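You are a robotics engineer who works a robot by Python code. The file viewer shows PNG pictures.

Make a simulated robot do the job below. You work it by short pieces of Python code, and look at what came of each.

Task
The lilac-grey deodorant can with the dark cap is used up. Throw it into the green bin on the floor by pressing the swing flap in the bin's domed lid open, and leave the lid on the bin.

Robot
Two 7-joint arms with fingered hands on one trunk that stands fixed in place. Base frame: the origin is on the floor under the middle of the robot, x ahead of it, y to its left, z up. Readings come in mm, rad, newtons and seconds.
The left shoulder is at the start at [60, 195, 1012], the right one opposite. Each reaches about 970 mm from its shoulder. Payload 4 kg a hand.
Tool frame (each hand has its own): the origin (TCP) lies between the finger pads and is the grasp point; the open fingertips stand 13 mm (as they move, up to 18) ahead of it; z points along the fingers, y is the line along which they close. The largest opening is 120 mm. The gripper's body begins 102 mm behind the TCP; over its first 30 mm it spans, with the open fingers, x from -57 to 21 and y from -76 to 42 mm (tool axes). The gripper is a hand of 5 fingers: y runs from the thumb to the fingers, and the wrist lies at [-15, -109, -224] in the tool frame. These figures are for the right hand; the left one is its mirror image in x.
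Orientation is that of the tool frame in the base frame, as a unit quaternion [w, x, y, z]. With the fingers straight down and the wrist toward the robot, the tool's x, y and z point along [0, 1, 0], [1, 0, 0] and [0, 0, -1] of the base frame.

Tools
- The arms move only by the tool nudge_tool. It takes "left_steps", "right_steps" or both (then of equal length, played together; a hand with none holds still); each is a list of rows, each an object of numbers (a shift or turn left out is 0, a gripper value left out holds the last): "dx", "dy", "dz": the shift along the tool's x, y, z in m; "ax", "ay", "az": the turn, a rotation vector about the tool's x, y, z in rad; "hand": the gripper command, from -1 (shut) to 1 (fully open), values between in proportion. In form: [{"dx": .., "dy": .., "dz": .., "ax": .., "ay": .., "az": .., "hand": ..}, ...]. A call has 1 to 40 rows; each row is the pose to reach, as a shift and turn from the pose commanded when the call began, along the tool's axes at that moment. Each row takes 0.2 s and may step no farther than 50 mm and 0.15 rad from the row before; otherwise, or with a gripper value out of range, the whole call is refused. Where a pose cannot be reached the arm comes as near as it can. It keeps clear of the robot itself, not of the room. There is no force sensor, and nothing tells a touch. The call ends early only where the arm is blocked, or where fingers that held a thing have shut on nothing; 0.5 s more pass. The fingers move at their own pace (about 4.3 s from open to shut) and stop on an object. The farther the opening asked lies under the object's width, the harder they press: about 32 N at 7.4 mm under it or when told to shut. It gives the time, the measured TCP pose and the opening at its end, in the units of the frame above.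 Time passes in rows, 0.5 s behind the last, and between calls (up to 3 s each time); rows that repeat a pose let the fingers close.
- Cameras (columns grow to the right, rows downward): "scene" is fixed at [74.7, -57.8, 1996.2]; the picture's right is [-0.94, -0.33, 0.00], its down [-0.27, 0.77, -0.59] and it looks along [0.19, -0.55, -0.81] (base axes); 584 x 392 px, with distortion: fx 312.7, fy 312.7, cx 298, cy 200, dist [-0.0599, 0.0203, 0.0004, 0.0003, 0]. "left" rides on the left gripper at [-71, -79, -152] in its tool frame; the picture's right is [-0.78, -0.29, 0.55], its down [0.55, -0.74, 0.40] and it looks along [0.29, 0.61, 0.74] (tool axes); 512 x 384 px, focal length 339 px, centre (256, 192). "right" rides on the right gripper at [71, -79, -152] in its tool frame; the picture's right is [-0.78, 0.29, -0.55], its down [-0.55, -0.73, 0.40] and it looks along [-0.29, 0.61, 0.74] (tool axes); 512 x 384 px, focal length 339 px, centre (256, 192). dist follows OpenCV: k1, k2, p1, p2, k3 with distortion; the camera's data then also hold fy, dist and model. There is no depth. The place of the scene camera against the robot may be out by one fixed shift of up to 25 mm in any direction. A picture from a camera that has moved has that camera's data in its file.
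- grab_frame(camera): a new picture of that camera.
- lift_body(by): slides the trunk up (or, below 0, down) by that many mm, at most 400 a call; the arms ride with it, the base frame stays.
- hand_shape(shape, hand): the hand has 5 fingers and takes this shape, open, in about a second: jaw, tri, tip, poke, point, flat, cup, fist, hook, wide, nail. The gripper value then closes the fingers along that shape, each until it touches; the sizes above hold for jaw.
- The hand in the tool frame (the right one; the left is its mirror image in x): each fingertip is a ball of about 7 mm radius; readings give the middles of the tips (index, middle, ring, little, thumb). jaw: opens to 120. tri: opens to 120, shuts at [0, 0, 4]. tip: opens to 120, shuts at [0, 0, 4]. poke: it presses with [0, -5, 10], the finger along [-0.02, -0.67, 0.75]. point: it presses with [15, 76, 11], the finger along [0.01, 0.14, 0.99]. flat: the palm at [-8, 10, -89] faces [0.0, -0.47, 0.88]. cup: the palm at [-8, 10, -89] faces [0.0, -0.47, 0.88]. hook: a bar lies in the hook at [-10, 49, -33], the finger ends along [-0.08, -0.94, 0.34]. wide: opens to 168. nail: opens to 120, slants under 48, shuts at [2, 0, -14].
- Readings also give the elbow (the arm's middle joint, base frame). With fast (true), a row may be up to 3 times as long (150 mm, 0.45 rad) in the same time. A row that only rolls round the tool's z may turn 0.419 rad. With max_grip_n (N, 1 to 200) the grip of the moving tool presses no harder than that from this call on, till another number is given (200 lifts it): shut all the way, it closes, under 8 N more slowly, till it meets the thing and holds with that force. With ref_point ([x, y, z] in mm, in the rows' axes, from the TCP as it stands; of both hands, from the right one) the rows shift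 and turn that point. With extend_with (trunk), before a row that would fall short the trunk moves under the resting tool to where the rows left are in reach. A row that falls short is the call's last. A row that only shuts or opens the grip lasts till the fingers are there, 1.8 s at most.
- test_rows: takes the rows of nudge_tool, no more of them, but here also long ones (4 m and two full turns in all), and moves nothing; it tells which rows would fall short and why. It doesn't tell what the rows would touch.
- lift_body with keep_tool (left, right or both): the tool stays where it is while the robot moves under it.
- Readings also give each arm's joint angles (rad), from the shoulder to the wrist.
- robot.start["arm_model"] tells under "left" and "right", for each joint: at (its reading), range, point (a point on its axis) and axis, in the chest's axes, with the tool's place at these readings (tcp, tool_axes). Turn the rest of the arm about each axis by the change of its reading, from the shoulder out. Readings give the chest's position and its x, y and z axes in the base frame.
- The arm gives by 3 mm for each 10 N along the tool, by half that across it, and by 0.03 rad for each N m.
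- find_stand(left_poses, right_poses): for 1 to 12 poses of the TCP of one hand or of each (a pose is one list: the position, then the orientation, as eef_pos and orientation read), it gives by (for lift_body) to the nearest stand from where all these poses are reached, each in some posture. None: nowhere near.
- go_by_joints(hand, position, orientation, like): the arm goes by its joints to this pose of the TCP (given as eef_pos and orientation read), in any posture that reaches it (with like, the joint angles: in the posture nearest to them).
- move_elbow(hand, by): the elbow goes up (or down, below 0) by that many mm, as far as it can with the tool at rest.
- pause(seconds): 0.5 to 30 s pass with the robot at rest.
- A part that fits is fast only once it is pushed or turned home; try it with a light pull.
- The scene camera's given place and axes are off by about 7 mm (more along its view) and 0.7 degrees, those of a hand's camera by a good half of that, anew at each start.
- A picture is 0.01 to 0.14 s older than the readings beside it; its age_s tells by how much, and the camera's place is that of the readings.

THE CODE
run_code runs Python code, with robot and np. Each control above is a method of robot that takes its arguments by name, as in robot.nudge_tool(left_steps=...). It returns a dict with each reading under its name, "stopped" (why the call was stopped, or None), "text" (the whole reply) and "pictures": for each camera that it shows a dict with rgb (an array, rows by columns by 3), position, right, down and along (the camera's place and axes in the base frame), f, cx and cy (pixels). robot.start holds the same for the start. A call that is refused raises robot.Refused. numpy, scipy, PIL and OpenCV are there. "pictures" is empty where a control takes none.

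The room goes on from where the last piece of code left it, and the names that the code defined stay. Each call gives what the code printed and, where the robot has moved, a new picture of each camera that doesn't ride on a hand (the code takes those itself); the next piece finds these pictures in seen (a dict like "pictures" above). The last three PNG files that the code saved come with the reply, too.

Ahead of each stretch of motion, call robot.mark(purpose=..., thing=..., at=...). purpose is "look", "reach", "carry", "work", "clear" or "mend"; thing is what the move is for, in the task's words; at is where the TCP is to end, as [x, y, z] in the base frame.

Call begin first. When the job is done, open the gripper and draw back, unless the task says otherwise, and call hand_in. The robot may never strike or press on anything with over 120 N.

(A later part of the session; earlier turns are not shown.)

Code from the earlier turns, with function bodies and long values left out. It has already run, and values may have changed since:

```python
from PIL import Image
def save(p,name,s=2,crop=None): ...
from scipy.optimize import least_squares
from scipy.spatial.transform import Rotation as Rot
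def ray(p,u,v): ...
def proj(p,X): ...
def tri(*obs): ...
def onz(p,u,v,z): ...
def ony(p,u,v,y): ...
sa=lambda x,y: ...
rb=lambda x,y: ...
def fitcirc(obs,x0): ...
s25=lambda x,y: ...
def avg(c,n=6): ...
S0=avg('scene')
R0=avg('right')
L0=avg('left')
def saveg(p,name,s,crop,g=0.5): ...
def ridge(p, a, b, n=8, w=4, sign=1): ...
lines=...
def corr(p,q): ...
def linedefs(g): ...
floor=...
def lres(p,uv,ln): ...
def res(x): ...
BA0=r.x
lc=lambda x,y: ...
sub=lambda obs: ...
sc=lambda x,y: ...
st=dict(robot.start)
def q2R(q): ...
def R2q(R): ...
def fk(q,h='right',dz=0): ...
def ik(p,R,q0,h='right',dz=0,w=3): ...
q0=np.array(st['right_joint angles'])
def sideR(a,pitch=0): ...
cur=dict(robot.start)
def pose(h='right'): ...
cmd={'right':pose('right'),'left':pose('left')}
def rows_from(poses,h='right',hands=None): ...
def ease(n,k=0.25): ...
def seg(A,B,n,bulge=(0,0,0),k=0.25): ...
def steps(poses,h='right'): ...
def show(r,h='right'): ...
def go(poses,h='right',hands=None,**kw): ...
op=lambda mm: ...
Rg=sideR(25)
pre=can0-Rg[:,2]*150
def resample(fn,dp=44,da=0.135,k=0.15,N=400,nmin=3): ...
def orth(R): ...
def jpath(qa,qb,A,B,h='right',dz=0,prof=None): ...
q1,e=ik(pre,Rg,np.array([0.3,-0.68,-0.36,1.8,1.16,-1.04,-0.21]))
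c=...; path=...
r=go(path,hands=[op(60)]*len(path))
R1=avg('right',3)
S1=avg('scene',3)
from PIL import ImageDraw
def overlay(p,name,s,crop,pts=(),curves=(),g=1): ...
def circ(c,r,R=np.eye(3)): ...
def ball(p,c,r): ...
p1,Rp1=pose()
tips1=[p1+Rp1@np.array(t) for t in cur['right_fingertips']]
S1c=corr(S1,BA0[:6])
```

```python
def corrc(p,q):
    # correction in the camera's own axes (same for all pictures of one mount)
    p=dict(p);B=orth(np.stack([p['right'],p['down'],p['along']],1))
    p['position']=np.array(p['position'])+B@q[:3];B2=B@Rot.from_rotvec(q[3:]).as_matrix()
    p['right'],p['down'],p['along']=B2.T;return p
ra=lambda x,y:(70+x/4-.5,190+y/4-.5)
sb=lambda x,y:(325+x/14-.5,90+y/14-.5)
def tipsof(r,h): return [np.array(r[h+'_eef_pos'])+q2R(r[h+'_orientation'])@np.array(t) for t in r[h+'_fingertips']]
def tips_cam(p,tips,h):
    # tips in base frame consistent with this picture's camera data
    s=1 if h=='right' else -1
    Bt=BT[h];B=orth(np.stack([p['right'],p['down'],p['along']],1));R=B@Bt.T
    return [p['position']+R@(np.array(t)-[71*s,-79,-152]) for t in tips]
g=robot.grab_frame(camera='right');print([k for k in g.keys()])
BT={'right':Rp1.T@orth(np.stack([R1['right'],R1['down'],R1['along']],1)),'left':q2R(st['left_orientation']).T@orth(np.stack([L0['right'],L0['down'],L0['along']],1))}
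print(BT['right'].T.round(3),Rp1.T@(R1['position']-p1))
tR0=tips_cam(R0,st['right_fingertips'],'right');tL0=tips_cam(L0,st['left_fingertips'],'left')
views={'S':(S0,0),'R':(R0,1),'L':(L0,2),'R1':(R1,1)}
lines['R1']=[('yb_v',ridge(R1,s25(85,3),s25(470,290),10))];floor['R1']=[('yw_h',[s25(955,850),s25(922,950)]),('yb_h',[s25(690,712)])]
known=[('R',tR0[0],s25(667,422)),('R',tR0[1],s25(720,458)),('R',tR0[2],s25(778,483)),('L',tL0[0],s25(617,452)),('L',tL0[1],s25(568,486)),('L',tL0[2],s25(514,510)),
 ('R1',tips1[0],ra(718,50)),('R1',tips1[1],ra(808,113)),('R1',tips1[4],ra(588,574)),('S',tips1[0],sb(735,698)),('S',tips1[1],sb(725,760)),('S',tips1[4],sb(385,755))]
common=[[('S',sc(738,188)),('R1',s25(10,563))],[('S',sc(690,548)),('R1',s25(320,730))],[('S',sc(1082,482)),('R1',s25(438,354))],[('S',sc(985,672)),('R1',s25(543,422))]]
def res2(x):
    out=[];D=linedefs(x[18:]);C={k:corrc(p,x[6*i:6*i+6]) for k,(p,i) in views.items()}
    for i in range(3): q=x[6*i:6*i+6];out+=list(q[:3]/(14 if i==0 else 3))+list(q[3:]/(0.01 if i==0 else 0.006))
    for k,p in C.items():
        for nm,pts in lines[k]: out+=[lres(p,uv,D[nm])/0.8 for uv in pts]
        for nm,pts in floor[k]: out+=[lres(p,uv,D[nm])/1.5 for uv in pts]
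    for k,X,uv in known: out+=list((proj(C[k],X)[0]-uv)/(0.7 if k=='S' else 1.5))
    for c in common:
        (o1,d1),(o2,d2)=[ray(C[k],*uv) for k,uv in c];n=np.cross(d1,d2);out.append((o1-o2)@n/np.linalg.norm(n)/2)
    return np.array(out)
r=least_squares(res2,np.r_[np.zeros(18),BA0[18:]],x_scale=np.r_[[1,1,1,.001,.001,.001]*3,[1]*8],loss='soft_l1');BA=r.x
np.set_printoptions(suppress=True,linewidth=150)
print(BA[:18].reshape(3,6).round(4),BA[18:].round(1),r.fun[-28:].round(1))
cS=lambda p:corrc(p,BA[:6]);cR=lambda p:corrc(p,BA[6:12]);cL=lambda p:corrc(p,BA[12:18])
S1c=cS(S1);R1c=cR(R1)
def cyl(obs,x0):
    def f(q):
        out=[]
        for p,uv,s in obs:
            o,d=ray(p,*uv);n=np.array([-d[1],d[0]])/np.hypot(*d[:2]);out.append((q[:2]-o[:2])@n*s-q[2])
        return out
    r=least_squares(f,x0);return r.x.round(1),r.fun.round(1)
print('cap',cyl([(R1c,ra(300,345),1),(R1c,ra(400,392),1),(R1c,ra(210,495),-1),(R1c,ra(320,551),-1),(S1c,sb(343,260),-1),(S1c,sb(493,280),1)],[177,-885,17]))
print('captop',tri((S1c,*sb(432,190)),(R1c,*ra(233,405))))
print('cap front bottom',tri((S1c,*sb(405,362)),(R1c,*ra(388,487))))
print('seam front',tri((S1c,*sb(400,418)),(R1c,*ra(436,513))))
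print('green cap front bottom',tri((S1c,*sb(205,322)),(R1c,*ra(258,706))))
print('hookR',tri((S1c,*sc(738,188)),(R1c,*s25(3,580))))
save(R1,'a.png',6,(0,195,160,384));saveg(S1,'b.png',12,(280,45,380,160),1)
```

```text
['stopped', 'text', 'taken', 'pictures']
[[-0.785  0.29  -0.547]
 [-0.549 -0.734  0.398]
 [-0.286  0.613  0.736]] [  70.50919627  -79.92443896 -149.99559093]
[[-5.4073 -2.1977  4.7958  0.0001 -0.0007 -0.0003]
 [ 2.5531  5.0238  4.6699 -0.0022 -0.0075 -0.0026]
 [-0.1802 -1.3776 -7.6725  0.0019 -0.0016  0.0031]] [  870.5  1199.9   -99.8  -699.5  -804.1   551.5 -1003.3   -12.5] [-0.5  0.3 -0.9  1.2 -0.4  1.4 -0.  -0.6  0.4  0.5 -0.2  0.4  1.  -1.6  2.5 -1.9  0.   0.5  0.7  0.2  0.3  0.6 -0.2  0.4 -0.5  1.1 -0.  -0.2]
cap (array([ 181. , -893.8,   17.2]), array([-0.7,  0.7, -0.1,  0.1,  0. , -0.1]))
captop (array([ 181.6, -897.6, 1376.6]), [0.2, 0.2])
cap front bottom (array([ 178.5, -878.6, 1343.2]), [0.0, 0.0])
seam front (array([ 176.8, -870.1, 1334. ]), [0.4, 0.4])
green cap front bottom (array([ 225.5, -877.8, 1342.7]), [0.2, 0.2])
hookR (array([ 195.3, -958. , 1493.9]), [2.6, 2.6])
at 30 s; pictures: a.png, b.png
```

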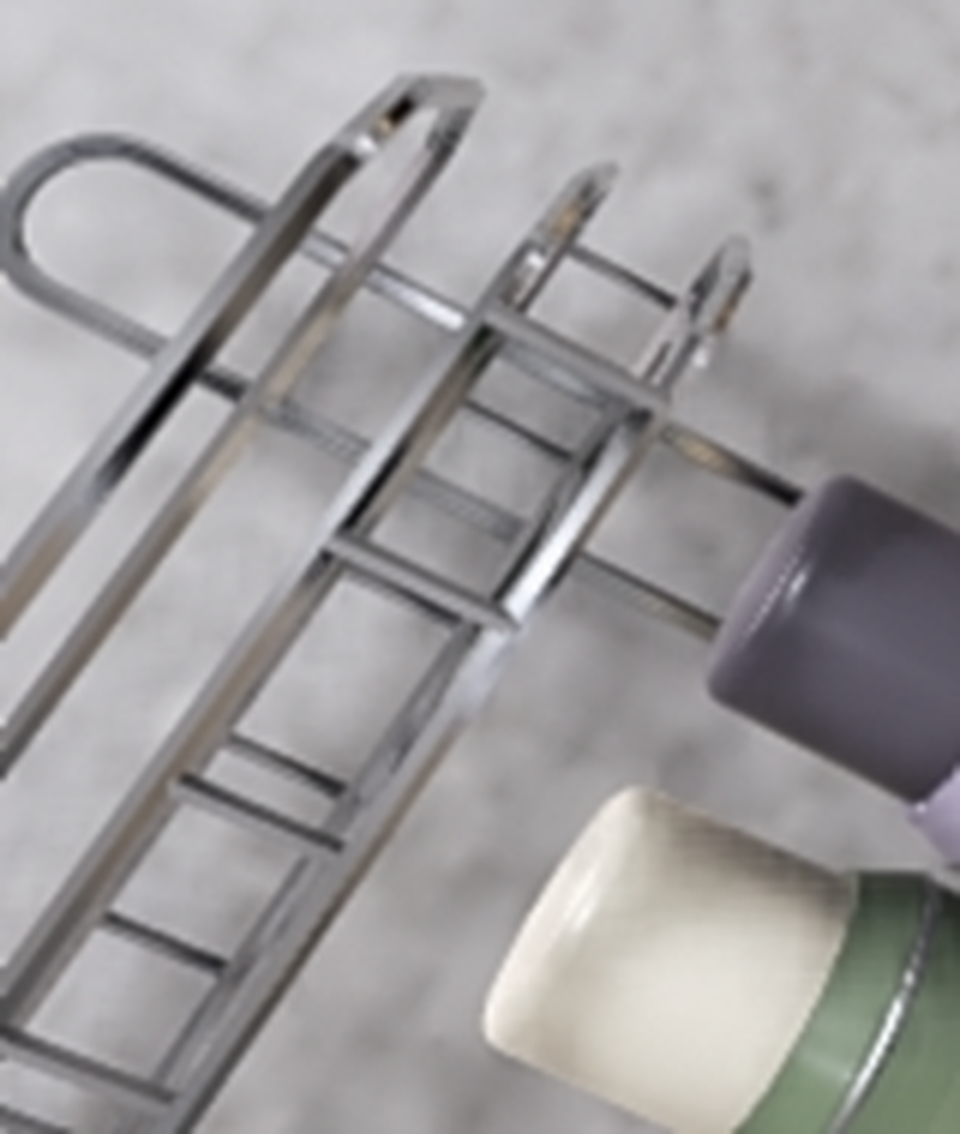

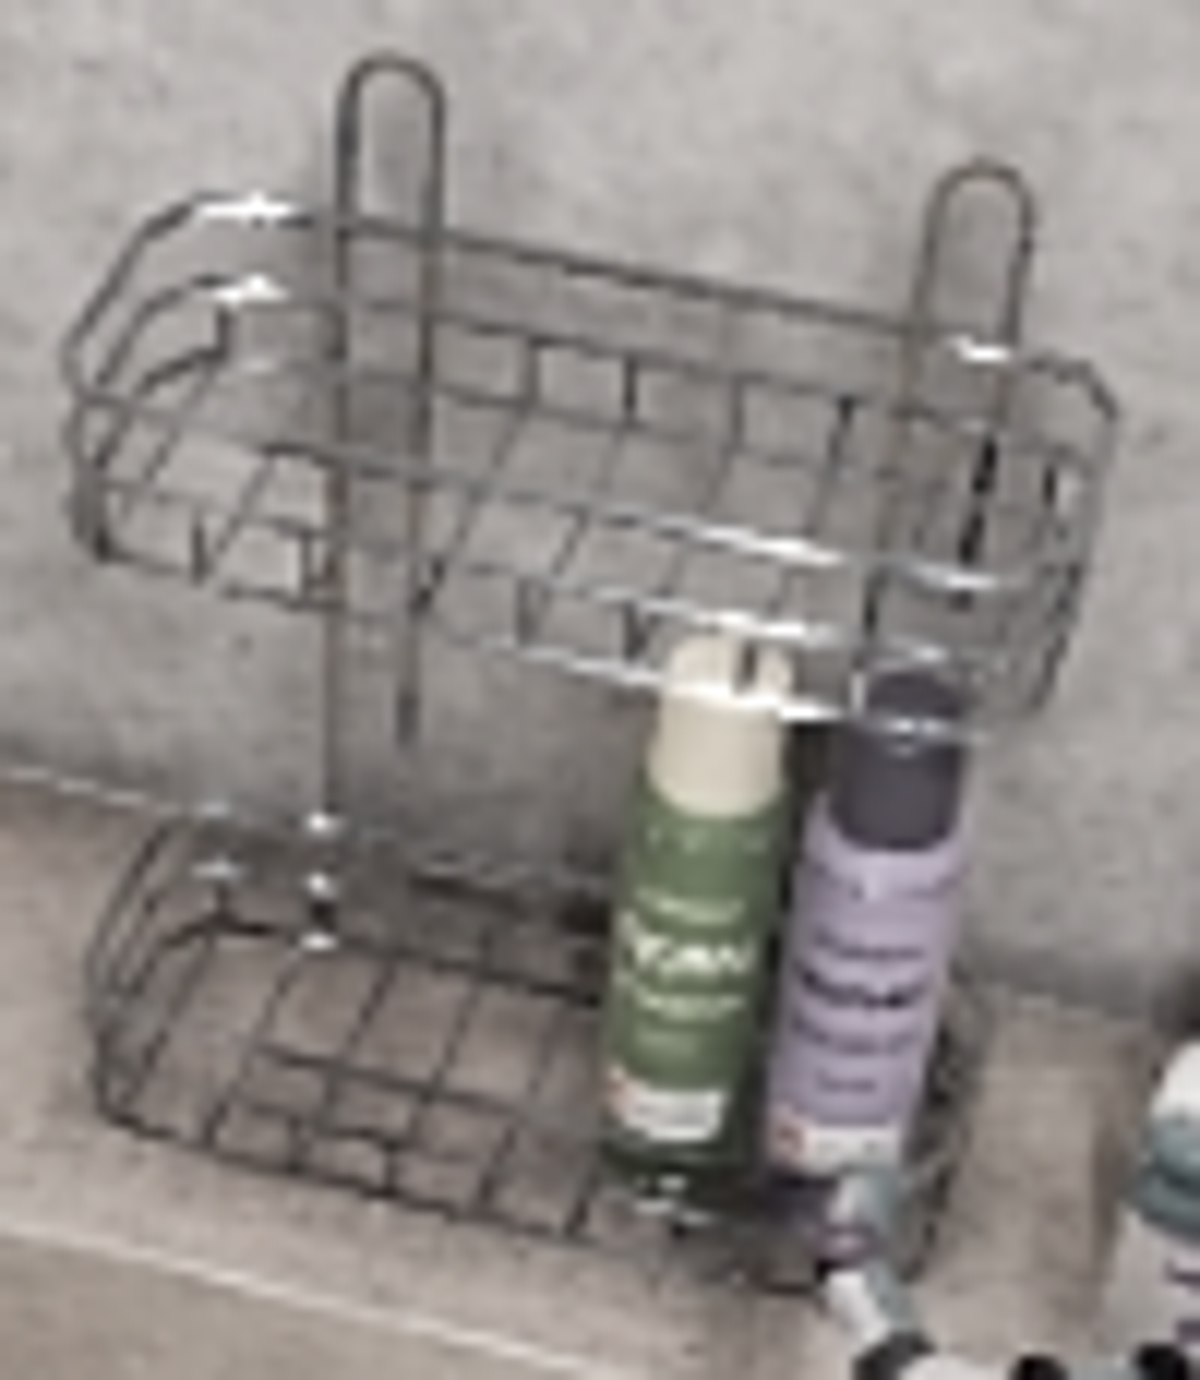

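```python
tR1=tips_cam(R1,cur['right_fingertips'],'right')
known[6:]=[('R1',tR1[0],ra(718,50)),('R1',tR1[1],ra(808,113)),('R1',tR1[4],ra(588,574)),('S',tR1[0],sb(735,698)),('S',tR1[1],sb(725,760)),('S',tR1[4],sb(385,755))]
r=least_squares(res2,BA,x_scale=np.r_[[1,1,1,.001,.001,.001]*3,[1]*8],loss='soft_l1');BA=r.x
print(BA[:18].reshape(3,6).round(4),BA[18:].round(1),r.fun[-28:].round(1))
S1c=cS(S1);R1c=cR(R1)
print('cap',cyl([(R1c,ra(300,345),1),(R1c,ra(400,392),1),(R1c,ra(210,495),-1),(R1c,ra(320,551),-1),(S1c,sb(343,260),-1),(S1c,sb(493,280),1)],[177,-885,17]))
print('body',cyl([(R1c,ra(500,420),1),(R1c,ra(650,505),1),(R1c,ra(400,620),-1),(R1c,ra(500,672),-1),(S1c,sb(295,430),-1),(S1c,sb(265,660),-1),(S1c,sb(482,450),1),(S1c,sb(437,660),1)],[177,-885,17]))
print('captop',tri((S1c,*sb(432,190)),(R1c,*ra(233,405))))
print('cap front bottom',tri((S1c,*sb(405,362)),(R1c,*ra(388,487))))
print('green cap front bottom',tri((S1c,*sb(205,322)),(R1c,*ra(258,706))))
r6=lambda x,y:(x/6-.5,195+y/6-.5);s12=lambda x,y:(280+x/12-.5,45+y/12-.5)
def line2(p1,a1,b1,p2,a2,b2):
    o,d=ray(p1,*a1);n=np.cross(d,ray(p1,*b1)[1]);out=[]
    for uv in (a2,b2):
        o2,d2=ray(p2,*uv);out.append((o2+d2*((o-o2)@n)/(d2@n)).round(1))
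    return out
print('up front top',line2(S1c,s12(290,448),s12(800,550),R1c,r6(290,215),r6(10,595)))
print('up back top',line2(S1c,s12(460,245),s12(870,320),R1c,r6(330,305),r6(10,748)))
print('up front mid',line2(S1c,s12(280,522),s12(800,630),R1c,r6(460,360),r6(10,1000)))
print('up front floor',line2(S1c,s12(280,600),s12(815,712),R1c,r6(600,480),r6(190,1115)))
print('low back floor z1205',[onz(S1c,*s12(*a),1205) for a in [(350,950),(590,1000)]])
print('low front floor z1205',[onz(S1c,*s12(*a),1205) for a in [(210,1150),(580,1232),(800,1285)]])
for y in (-850,-845):
  print('low front mid',[ony(S1c,*s12(*a),y) for a in [(350,1135),(660,1207)]])
  print('low front top',[ony(S1c,*s12(*a),y) for a in [(270,1052),(500,1105)]])
print('low back top',[ony(S1c,*s12(*a),-950) for a in [(320,825),(320,883),(317,940)]])
```

```text
[[-6.2258 -3.2662  5.1209 -0.0006 -0.0005 -0.0004]
 [ 1.8561  5.9109  3.6476 -0.001  -0.0066 -0.0026]
 [-0.0443 -1.3573 -8.0191  0.0021 -0.0022  0.0025]] [  870.2  1200.6   -99.7  -699.2  -803.4   551.6 -1002.5   -11.6] [-0.  -0.2 -0.5  0.6 -0.   0.8 -0.  -0.6  0.4  0.5 -0.1  0.4  0.5 -0.4  1.9 -0.8 -0.2  0.8  0.3 -0.  -0.1  0.3 -0.5  0.1 -0.5  1.2 -0.1 -0.2]
cap (array([ 181.5, -890.9,   17.1]), array([-0.7,  0.7, -0.1,  0.1,  0. ,  0. ]))
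body (array([ 180.2, -883.1,   21.6]), array([ 0.7,  0.3, -0.2,  0.3,  0.6, -0.7, -0.1, -0.9]))
captop (array([ 182.5, -897.4, 1376.9]), [0.2, 0.2])
cap front bottom (array([ 179.4, -878.5, 1343.4]), [0.1, 0.1])
green cap front bottom (array([ 226.3, -877.5, 1343. ]), [0.0, 0.0])
up front top [array([ 163.8, -848.1, 1449.9]), array([ 210.3, -848.3, 1449.6])]
up back top [array([ 186.9, -952. , 1449.8]), array([ 261.3, -951.7, 1449.3])]
up front mid [array([ 169. , -849.6, 1426.4]), array([ 245.9, -849.9, 1426. ])]
up front floor [array([ 172.8, -846.2, 1406.2]), array([ 248.8, -848.5, 1404.1])]
low back floor z1205 [array([ 349.2, -947.9, 1205. ]), array([ 271.1, -950.4, 1205. ])]
low front floor z1205 [array([ 360.8, -847.7, 1205. ]), array([ 246., -851., 1205.]), array([ 179.2, -851.4, 1205. ])]
low front mid [array([ 317.7, -850. , 1222.4]), array([ 223. , -850. , 1223.5])]
low front top [array([ 343. , -850. , 1247.3]), array([ 273. , -850. , 1247.9])]
low front mid [array([ 316.2, -845. , 1227.2]), array([ 222.1, -845. , 1228.4])]
low front top [array([ 341.3, -845. , 1252. ]), array([ 271.8, -845. , 1252.6])]
low back top [array([ 360.8, -950. , 1249.5]), array([ 360.3, -950. , 1227.1]), array([ 360.8, -950. , 1204.1])]
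at 30 s; pictures: none, as the robot has not moved
```

```python
Bc=orth(np.stack([R1['right'],R1['down'],R1['along']],1));Rt1=Bc@BT['right'].T;pt1=R1['position']-Rt1@np.array([71,-79,-152]);print('tcp from cam',pt1.round(1),pre.round(1))
tt=lambda X:(Rt1.T@(X[0]-pt1)).round(1)
for nm,a,b in [('thumbIP',sb(352,822),ra(585,640)),('idxDIP',sb(826,722),s25(650,414)),('idxPIP',sb(900,820),s25(733,320)),('idxMCP',sc(925,1035),s25(935,235))]:
    X=tri((S1c,*a),(R1c,*b));print(nm,X,tt(X))
print('pump top',tri((S1c,*sb(955,405)),(R1c,*s25(543,422))))
for nm,uv in [('shoulder',s25(650,615)),('sh2',s25(620,545)),('side',s25(720,662))]: print(nm,ony(R1c,*uv,-860))
for nm,uv in [('shoulder',sb(735,615)),('sh2',sb(850,540)),('side',sb(690,760)),('side',sb(660,920)),('shR',sb(1035,680)),('nozzle',sb(930,530))]: print(nm,ony(S1c,*uv,-860))
print('rack end',ony(R1c,*r6(480,85),-925),ony(R1c,*r6(740,240),-925),onz(S1c,*s12(975,1100),1249),onz(S1c,*s12(1105,480),1449),ony(R1c,*ra(745,475),-925))
C=np.array([181.5,-895.]);G=np.array([228.5,-894.])
def rrect(z,x0=151,x1=412,y0=-951,y1=-849,r=30):
    out=[]
    for (cx,cy,a0) in [(x1-r,y1-r,0),(x0+r,y1-r,90),(x0+r,y0+r,180),(x1-r,y0+r,270)]:
        for a in np.radians(np.linspace(a0,a0+90,7)): out.append([cx+r*np.cos(a),cy+r*np.sin(a),z])
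    return np.array(out+out[:1])
cv=[circ([*c,z],r) for c in (C,G) for z,r in [(1376,17),(1343,17),(1332,22.5),(1207,22.5)]]+[rrect(z) for z in (1205,1249,1404,1449)]
overlay(R1c,'a.png',4,(20,190,320,384),curves=cv);overlay(S1c,'b.png',14,(315,75,395,165),curves=cv)
```

```text
tcp from cam [ 117.4 -753.7 1353.4] [ 116.6 -754.1 1352. ]
thumbIP (array([ 153.4, -708.8, 1363.6]), [0.2, 0.2]) [ 10.1 -51.7 -25.4]
idxDIP (array([  68. , -761.5, 1371.4]), [0.2, 0.2]) [ 18.1  48.  -13.9]
idxPIP (array([  49.3, -737.1, 1373.1]), [0.6, 0.6]) [ 19.8  54.6 -43.9]
idxMCP (array([  49. , -678.2, 1370.5]), [1.8, 1.8]) [ 17.2  29.9 -97.4]
pump top (array([  58.2, -866.1, 1374.4]), [0.2, 0.2])
shoulder [  94.4 -860.  1307.7]
sh2 [  79.7 -860.  1330.1]
side [  94.9 -860.  1275.4]
shoulder [  92.3 -860.  1308.7]
sh2 [  72.  -860.  1337.2]
side [  93.8 -860.  1262.4]
side [  90.9 -860.  1208.9]
shR [  23.7 -860.  1310.2]
nozzle [  55.9 -860.  1344.9]
rack end [ 145.8 -925.  1448.8] [ 146.5 -925.  1405.3] [ 144.  -896.6 1249. ] [ 144.8 -903.4 1449. ] [ 144.4 -925.  1249.9]
at 30 s; pictures: a.png, b.png
```

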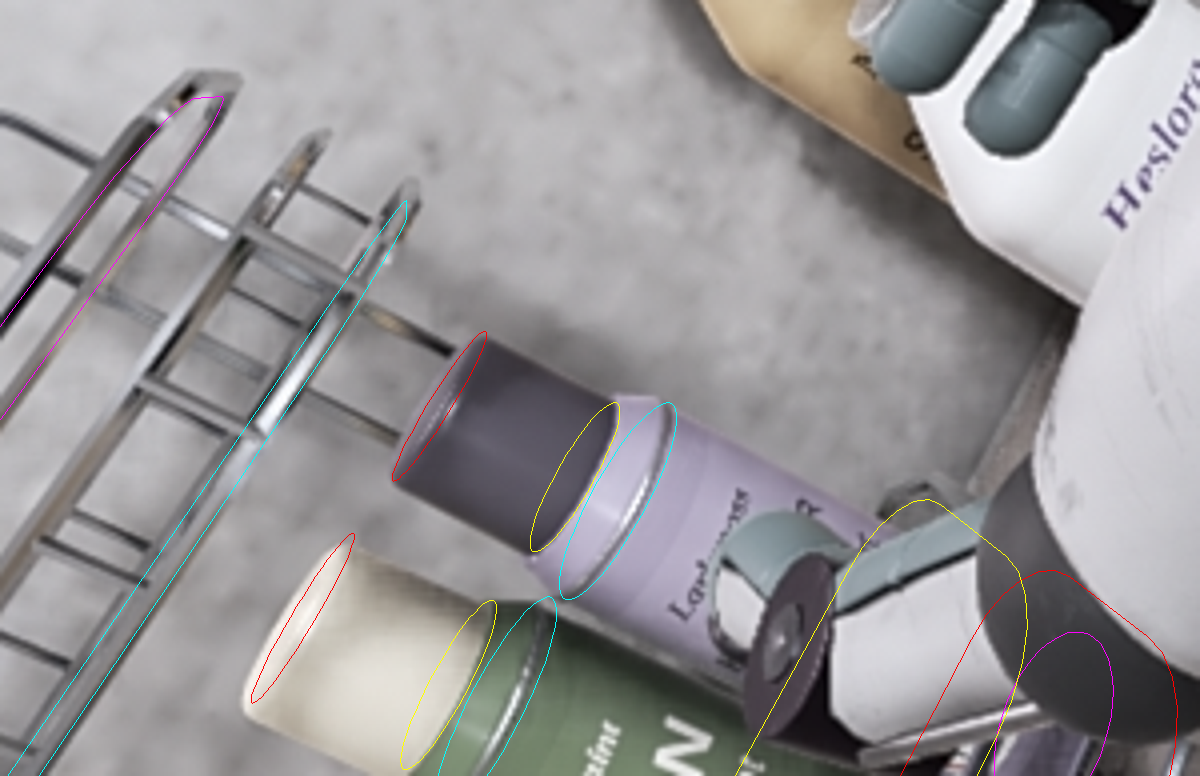

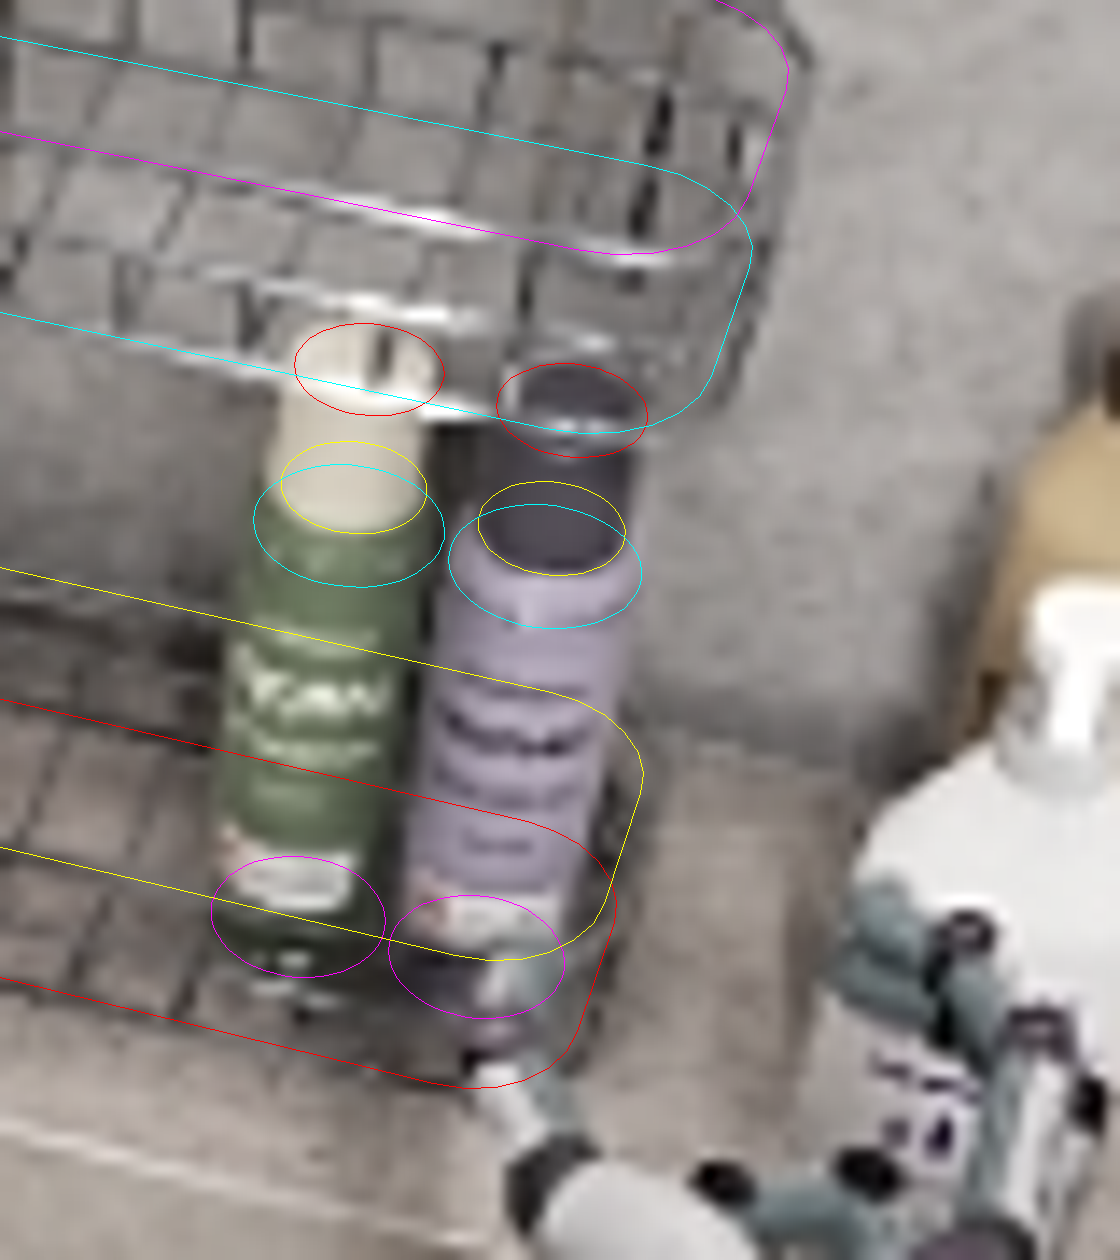

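```python
print([ (Rt1.T@(onz(S1c,*a,1334)-pt1)).round() for a in (sb(728,965),sb(580,972))])
G=np.array([229.5,-893.5]);W=np.array([58,-864.])
def chain(L,n=6):
    out=[]
    for a,b in zip(L,L[1:]): out+=list(np.linspace(a,b,n))
    return out
def handm(w):
    h=w/2;S_=[]
    for x in (9,-9): S_+=chain([(x,h+7,4,7),(x,h+17,-14,9),(x,h*.65+34.5,-44,10),(x,30,-97,13),(x,0,-140,18)])
    for x,o in ((-27,0),(-45,-6)): S_+=chain([(x,-10,-66+o,7),(x,-14,-50+o,9),(x,15,-44+o,10),(x,30,-97+o,13),(x,0,-140,16)])
    S_+=chain([(0,-h-7,3,8),(0,-h-21,-25,10),(0,-52,-55,15),(0,-35,-110,20)])
    S_+=[(71,-79,-152,25)]+chain([(-15,-25,-150,40),(-15,-109,-224,50)])
    return np.array(S_)
def dcyl(X,c,r,z0,z1):
    dr=np.hypot(X[:,0]-c[0],X[:,1]-c[1])-r;dz=np.maximum(z0-X[:,2],X[:,2]-z1)
    return np.hypot(np.maximum(dr,0),np.maximum(dz,0))+np.minimum(np.maximum(dr,dz),0)
def dbox(X,lo,hi):
    d=np.maximum(np.array(lo)-X[:,:3],X[:,:3]-np.array(hi));return np.linalg.norm(np.maximum(d,0),axis=1)+np.minimum(d.max(1),0)
from scipy.spatial import cKDTree
rails=cKDTree(np.vstack([chain(list(rrect(z,x0=146)),60) for z in (1205,1215,1227,1238,1249)]))
def dists(X):
    r=X[:,3]
    return dict(green=(np.minimum(dcyl(X,G,17,1340,1377),dcyl(X,G,22.5,1207,1337))-r).min(),
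      white=(np.min([dcyl(X,W,15,1330,1376),dbox(X,[52,-864,1362],[64,-828,1376])]+[dbox(X,[58-a,-864-b,1200],[58+a,-864+b,z]) for a,b,z in [(37,23,1310),(30,21,1320),(23,18,1330)]],0)-r).min(),
      upper=(dbox(X,[144,-953,1402],[414,-846.5,1452])-r).min(),rail=(rails.query(X[:,:3])[0]-2.5-r).min(),ledge=(dbox(X,[-50,-1000,0],[870,-803,1200])-r).min())
def world(S_,P_): return np.c_[P_[0]+S_[:,:3]@P_[1].T,S_[:,3]]
def rep(d): return {k:round(float(v),1) for k,v in d.items()}
for a in (32,38,44):
  Rg=sideR(a,10);gp=np.array([*C,1360.])-Rg[:,2]*3
  print(a,Rg[:,2].round(2),rep(dists(world(handm(48),(gp,Rg)))))
Rg=sideR(38,10);gp=np.array([*C,1360.])-Rg[:,2]*3
near=gp-sideR(30)[:,2]*42
path=seg(cmd['right'],(near,Rg),8,bulge=(12,5,0))
for P_ in path: print(P_[0].round(),rep(dists(world(handm(55),P_))))
# way out
canS=np.array([(r*np.cos(t),r*np.sin(t),z,0) for z,r in [(z,22.5) for z in np.arange(0,130,4)]+[(z,17) for z in (136,145,155,165,170)] for t in np.linspace(0,6.28,24)])
B0=np.array([*C,1207.])
def outposes(keys,gp,Rg,B0):
    o=[]
    for dx,dy,dz,th in keys:
        az=np.radians(8);ax=np.array([-np.cos(az),-np.sin(az),0]);Rw=Rot.from_rotvec(ax*np.radians(th)).as_matrix();B=B0+[dx,dy,dz]
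        o.append(((B+Rw@(gp-B0),Rw@Rg),(B,Rw)))
    return o
keys=[(-1,0,4,0),(-2,-1,9,2),(-2,-3,12,6),(-2,-6,14,11),(-2,-8,17,17),(-2,-8,21,23),(-2,-5,28,28),(-3,3,40,30),(-4,13,56,30),(-5,25,73,30),(-5,43,88,28),(0,68,96,24),(10,100,100,18),(25,135,100,11)]
OP=outposes(keys,gp,Rg,B0)
for k,(T,Cn) in zip(keys,OP): print(k,T[0].round(),'can',rep(dists(world(canS,Cn))),'hand',rep(dists(world(handm(34),T))))
print(robot.test_rows(right_steps=rows_from(path+[(gp,Rg)]+[T for T,_ in OP]))['text'])
```

```text
[array([-19.,  27., -45.]), array([-19.,  -4., -44.])]
32 [ 0.52 -0.84 -0.17] {'green': 1.3, 'white': 16.4, 'upper': 21.6, 'rail': 65.4, 'ledge': 114.9}
38 [ 0.61 -0.78 -0.17] {'green': 4.4, 'white': 7.0, 'upper': 21.4, 'rail': 65.6, 'ledge': 114.9}
44 [ 0.68 -0.71 -0.17] {'green': 7.6, 'white': -1.3, 'upper': 21.0, 'rail': 66.0, 'ledge': 114.9}
[ 120. -758. 1352.] {'green': 137.2, 'white': 51.5, 'upper': 90.1, 'rail': 130.8, 'ledge': 126.9}
[ 130. -768. 1353.] {'green': 124.2, 'white': 46.2, 'upper': 75.5, 'rail': 120.6, 'ledge': 122.2}
[ 141. -784. 1355.] {'green': 107.3, 'white': 37.8, 'upper': 57.5, 'rail': 109.0, 'ledge': 116.8}
[ 150. -800. 1356.] {'green': 90.6, 'white': 30.1, 'upper': 42.0, 'rail': 100.4, 'ledge': 112.8}
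[ 155. -818. 1358.] {'green': 74.3, 'white': 19.4, 'upper': 31.9, 'rail': 95.0, 'ledge': 111.0}
[ 158. -836. 1359.] {'green': 58.6, 'white': 14.2, 'upper': 29.1, 'rail': 89.3, 'ledge': 111.9}
[ 159. -851. 1360.] {'green': 48.0, 'white': 9.3, 'upper': 27.8, 'rail': 83.7, 'ledge': 114.1}
[ 159. -856. 1361.] {'green': 44.8, 'white': 7.0, 'upper': 27.5, 'rail': 82.4, 'ledge': 114.9}
(-1, 0, 4, 0) [ 179. -893. 1365.] can {'green': 4.0, 'white': 63.4, 'upper': 21.0, 'rail': 9.7, 'ledge': 11.0} hand {'green': 7.9, 'white': 9.3, 'upper': 16.5, 'rail': 69.8, 'ledge': 118.9}
(-2, -1, 9, 2) [ 177. -888. 1369.] can {'green': 5.1, 'white': 61.8, 'upper': 15.5, 'rail': 8.6, 'ledge': 15.2} hand {'green': 11.4, 'white': 11.8, 'upper': 12.2, 'rail': 73.7, 'ledge': 122.3}
(-2, -3, 12, 6) [ 175. -880. 1371.] can {'green': 5.4, 'white': 60.9, 'upper': 12.2, 'rail': 8.3, 'ledge': 16.7} hand {'green': 17.3, 'white': 13.6, 'upper': 9.9, 'rail': 74.1, 'ledge': 121.6}
(-2, -6, 14, 11) [ 174. -870. 1371.] can {'green': 5.8, 'white': 59.8, 'upper': 10.9, 'rail': 8.0, 'ledge': 16.7} hand {'green': 25.3, 'white': 15.0, 'upper': 10.1, 'rail': 72.3, 'ledge': 115.5}
(-2, -8, 17, 17) [ 171. -856. 1370.] can {'green': 6.0, 'white': 58.5, 'upper': 10.5, 'rail': 7.6, 'ledge': 17.4} hand {'green': 36.6, 'white': 17.2, 'upper': 11.0, 'rail': 70.7, 'ledge': 106.4}
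(-2, -8, 21, 23) [ 169. -841. 1368.] can {'green': 6.0, 'white': 57.2, 'upper': 10.9, 'rail': 7.5, 'ledge': 19.2} hand {'green': 49.7, 'white': 22.7, 'upper': 12.2, 'rail': 70.7, 'ledge': 98.1}
(-2, -5, 28, 28) [ 168. -827. 1369.] can {'green': 5.6, 'white': 56.4, 'upper': 13.9, 'rail': 7.5, 'ledge': 24.5} hand {'green': 63.1, 'white': 29.6, 'upper': 11.7, 'rail': 75.1, 'ledge': 95.7}
(-3, 3, 40, 30) [ 166. -814. 1379.] can {'green': 6.1, 'white': 55.9, 'upper': 20.7, 'rail': 7.5, 'ledge': 35.8} hand {'green': 74.9, 'white': 33.1, 'upper': 14.2, 'rail': 88.1, 'ledge': 105.9}
(-4, 13, 56, 30) [ 165. -804. 1395.] can {'green': 8.7, 'white': 56.1, 'upper': 19.1, 'rail': 10.6, 'ledge': 51.8} hand {'green': 84.9, 'white': 38.4, 'upper': 17.5, 'rail': 106.3, 'ledge': 124.6}
(-5, 25, 73, 30) [ 164. -792. 1412.] can {'green': 14.1, 'white': 56.5, 'upper': 17.9, 'rail': 17.3, 'ledge': 68.8} hand {'green': 97.8, 'white': 50.9, 'upper': 28.0, 'rail': 126.5, 'ledge': 145.2}
(-5, 43, 88, 28) [ 165. -779. 1429.] can {'green': 23.8, 'white': 57.9, 'upper': 22.6, 'rail': 36.7, 'ledge': 84.5} hand {'green': 112.9, 'white': 69.7, 'upper': 41.4, 'rail': 149.3, 'ledge': 169.8}
(0, 68, 96, 24) [ 171. -763. 1442.] can {'green': 38.7, 'white': 65.1, 'upper': 35.4, 'rail': 55.7, 'ledge': 93.9} hand {'green': 125.9, 'white': 91.5, 'upper': 57.1, 'rail': 170.1, 'ledge': 191.1}
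(10, 100, 100, 18) [ 183. -746. 1452.] can {'green': 61.8, 'white': 84.5, 'upper': 55.7, 'rail': 70.0, 'ledge': 104.0} hand {'green': 137.9, 'white': 115.8, 'upper': 74.8, 'rail': 191.2, 'ledge': 210.4}
(25, 135, 100, 11) [ 201. -729. 1457.] can {'green': 90.9, 'white': 115.5, 'upper': 80.5, 'rail': 88.9, 'ledge': 112.9} hand {'green': 148.2, 'white': 140.1, 'upper': 92.6, 'rail': 210.7, 'ledge': 227.5}
every row is in reach
right fingertips at the last pose, as now bent (base frame): [[175.0, -752.0, 1470.0], [174.0, -753.0, 1452.0], [167.0, -670.0, 1434.0], [162.0, -664.0, 1420.0], [233.0, -707.0, 1454.0]]
at 34 s; pictures: scene
```

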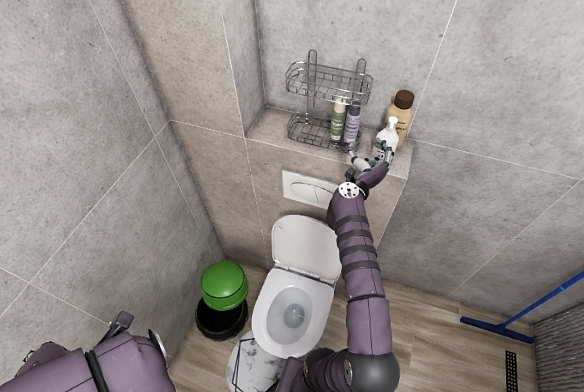

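```python
Rg=sideR(36,11);gp=np.array([*C,1360.])-Rg[:,2]*3
near=gp-sideR(29)[:,2]*40
path=seg(cmd['right'],(near,Rg),7,bulge=(12,5,0))
robot.mark(purpose='reach',thing='lilac-grey deodorant can',at=gp.round().tolist())
r=go(path,hands=[op(49)]*len(path))
R2=avg('right',3);S2=avg('scene',3);R2c=cR(R2);S2c=cS(S2)
def tcp_cam(p,h='right'):
    B=orth(np.stack([p['right'],p['down'],p['along']],1));R=B@BT[h].T;return p['position']-R@np.array([71 if h=='right' else -71,-79,-152]),R
print(tcp_cam(R2)[0].round(1),near.round(1))
t2=tips_cam(R2,cur['right_fingertips'],'right')
cv=[circ([*c,z],r) for c in (C,G) for z,r in [(1376,17),(1343,17),(1332,22.5),(1207,22.5)]]
overlay(R2c,'a.png',4,(100,150,400,384),curves=cv+[ball(R2c,t,7) for t in t2]);overlay(S2c,'b.png',14,(320,75,405,165),curves=cv+[ball(S2c,t,7) for t in t2])
```

```text
stopped None t 36.4
  eef_pos [160.4, -857.0, 1359.7]
  orientation [0.29, 0.686, -0.352, 0.568]
  opening 48.9
  shape tri
  fingertips [[9.0, 31.1, 4.4], [-8.7, 32.4, 5.1], [-24.2, -9.9, -64.9], [-37.7, -11.6, -72.9], [-1.1, -32.1, 3.3]]
  joint angles [0.761, -0.304, -0.454, 1.368, 2.066, -0.415, -0.864]
  elbow [-4.7, -277.4, 1351.4]
  chest [-4.4, -3.7, 1013.3] [-434.0, 156.0]
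  err [ 0.   0.6 -0.9] [-0.002 -0.004 -0.004]
[ 160.1 -856.  1360. ] [ 160.4 -857.6 1360.6]
at 37 s; pictures: scene, a.png, b.png
```

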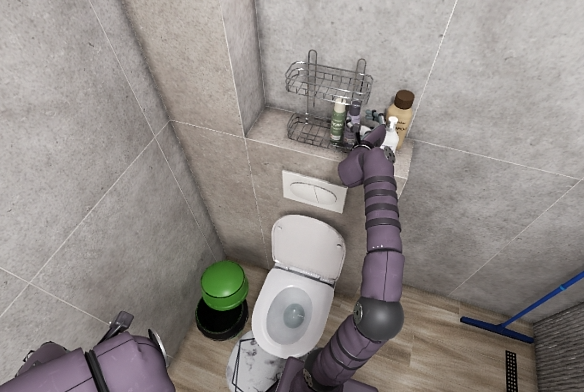

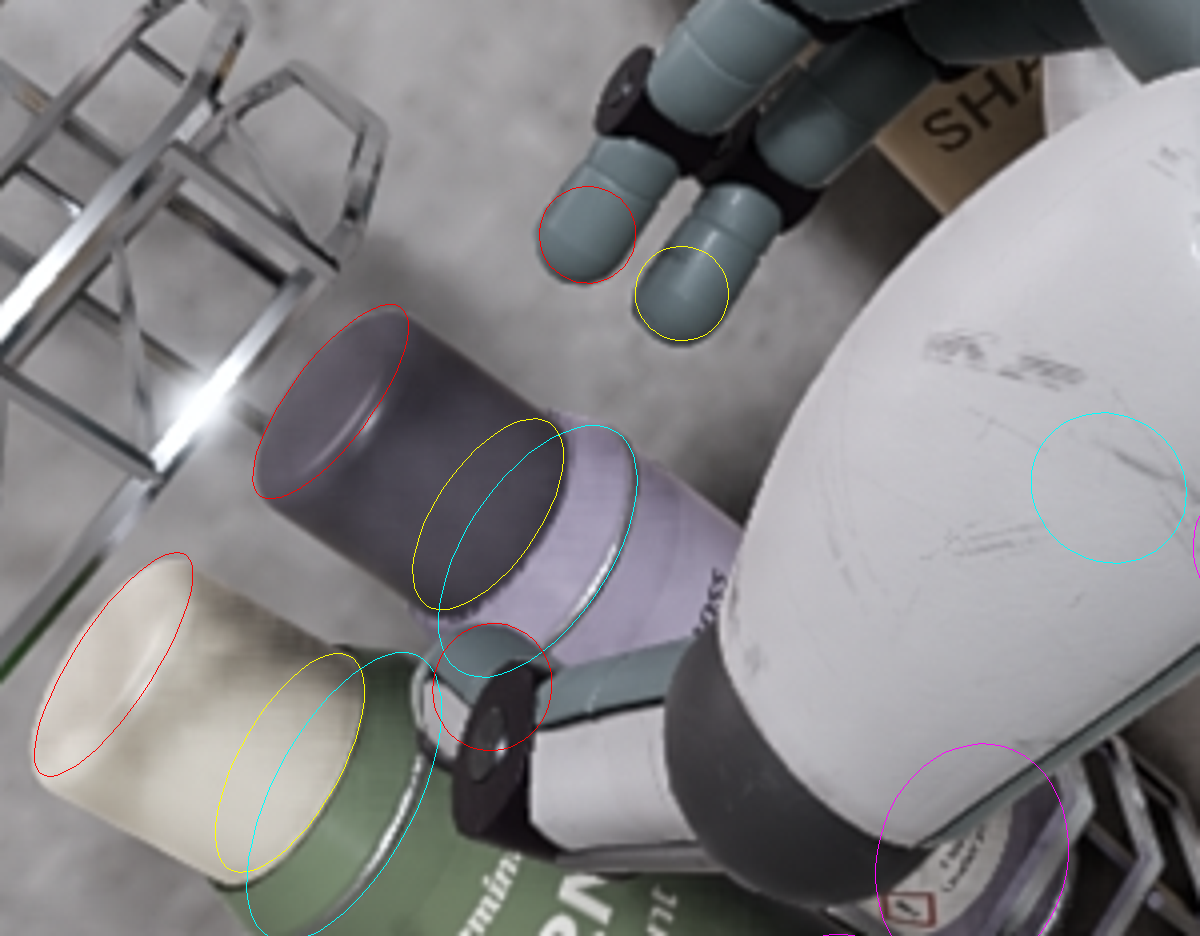

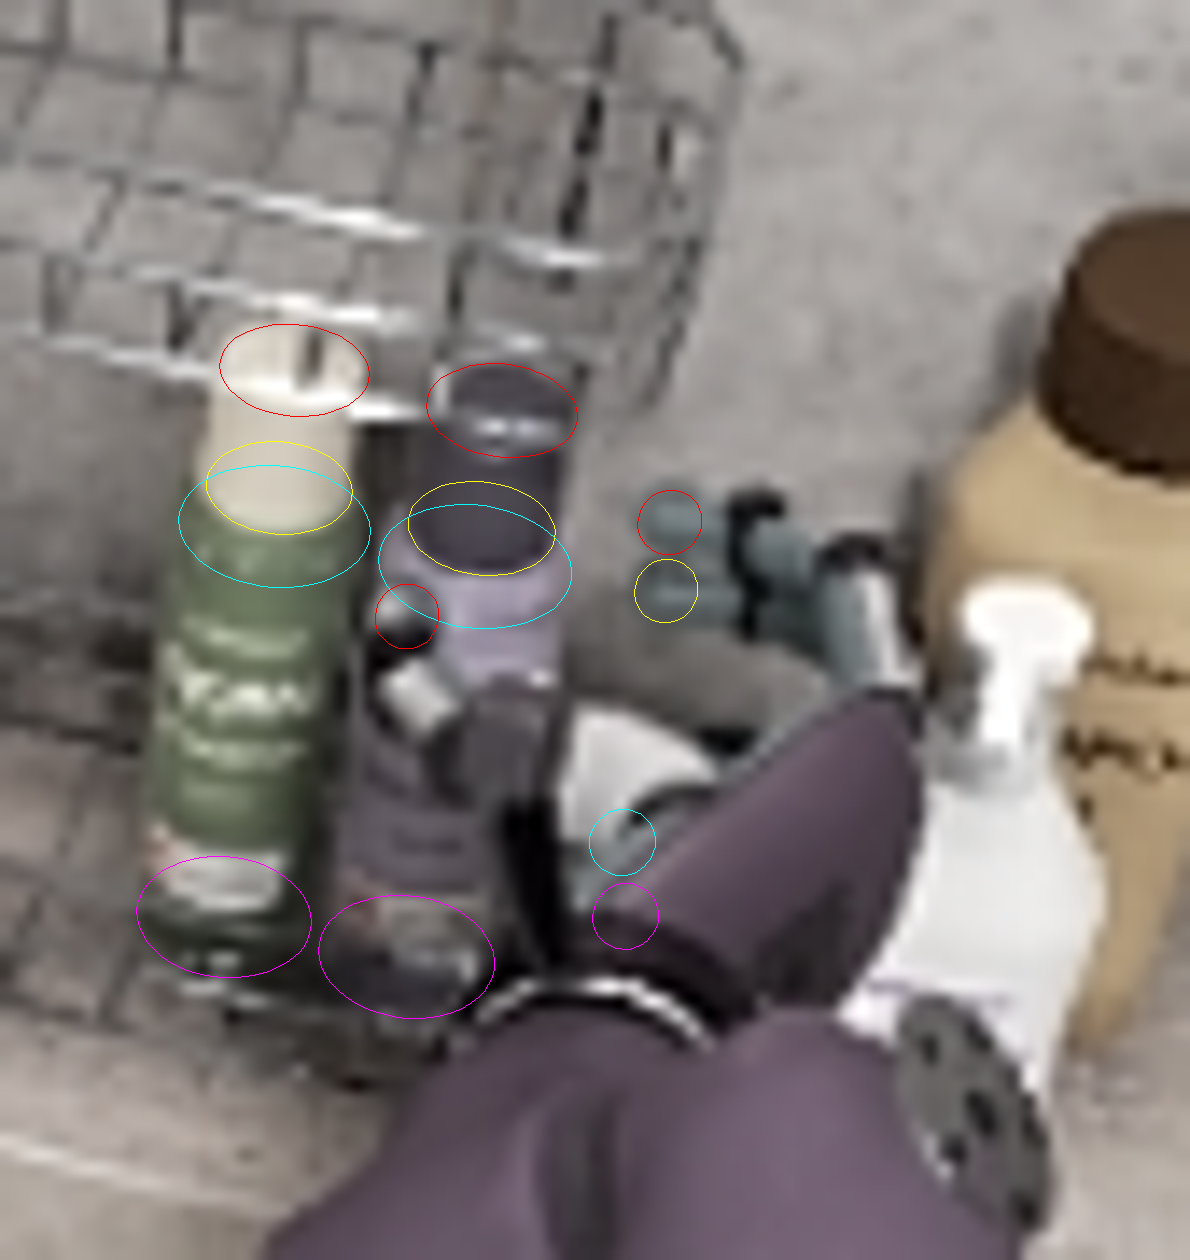

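```python
gp=np.array([181.7,-894.5,1360.5])-Rg[:,2]*1.5
path=seg(cmd['right'],(gp,Rg),5,k=0.3)
path+= [path[-1]]*2
r=go(path,hands=[op(49)]*6+[-1],max_grip_n=20)
R3=avg('right',3);S3=avg('scene',3);R3c=cR(R3);S3c=cS(S3)
print(tcp_cam(R3)[0].round(1),gp.round(1))
t2=tips_cam(R3,cur['right_fingertips'],'right')
overlay(R3c,'a.png',4,(130,150,430,384),curves=cv+[ball(R3c,t,7) for t in t2]);overlay(S3c,'b.png',14,(320,75,405,165),curves=cv+[ball(S3c,t,7) for t in t2])
```

```text
stopped None t 43.5
  eef_pos [180.8, -891.8, 1361.0]
  orientation [0.29, 0.685, -0.352, 0.568]
  opening 26.1
  shape tri
  fingertips [[9.2, 18.4, 4.8], [-8.6, 19.6, 3.9], [-23.7, -7.6, -75.2], [-36.6, -7.8, -80.8], [-0.2, -23.3, 4.1]]
  joint angles [0.686, -0.18, -0.571, 1.236, 2.19, -0.396, -0.937]
  elbow [21.7, -309.6, 1344.2]
  chest [-4.4, -3.8, 1013.3] [-434.0, 156.0]
  err [-0.   1.5  0.2] [-0.002 -0.005 -0.005]
[ 181.3 -892.6 1362.2] [ 180.8 -893.3 1360.8]
at 44 s; pictures: scene, a.png, b.png
```

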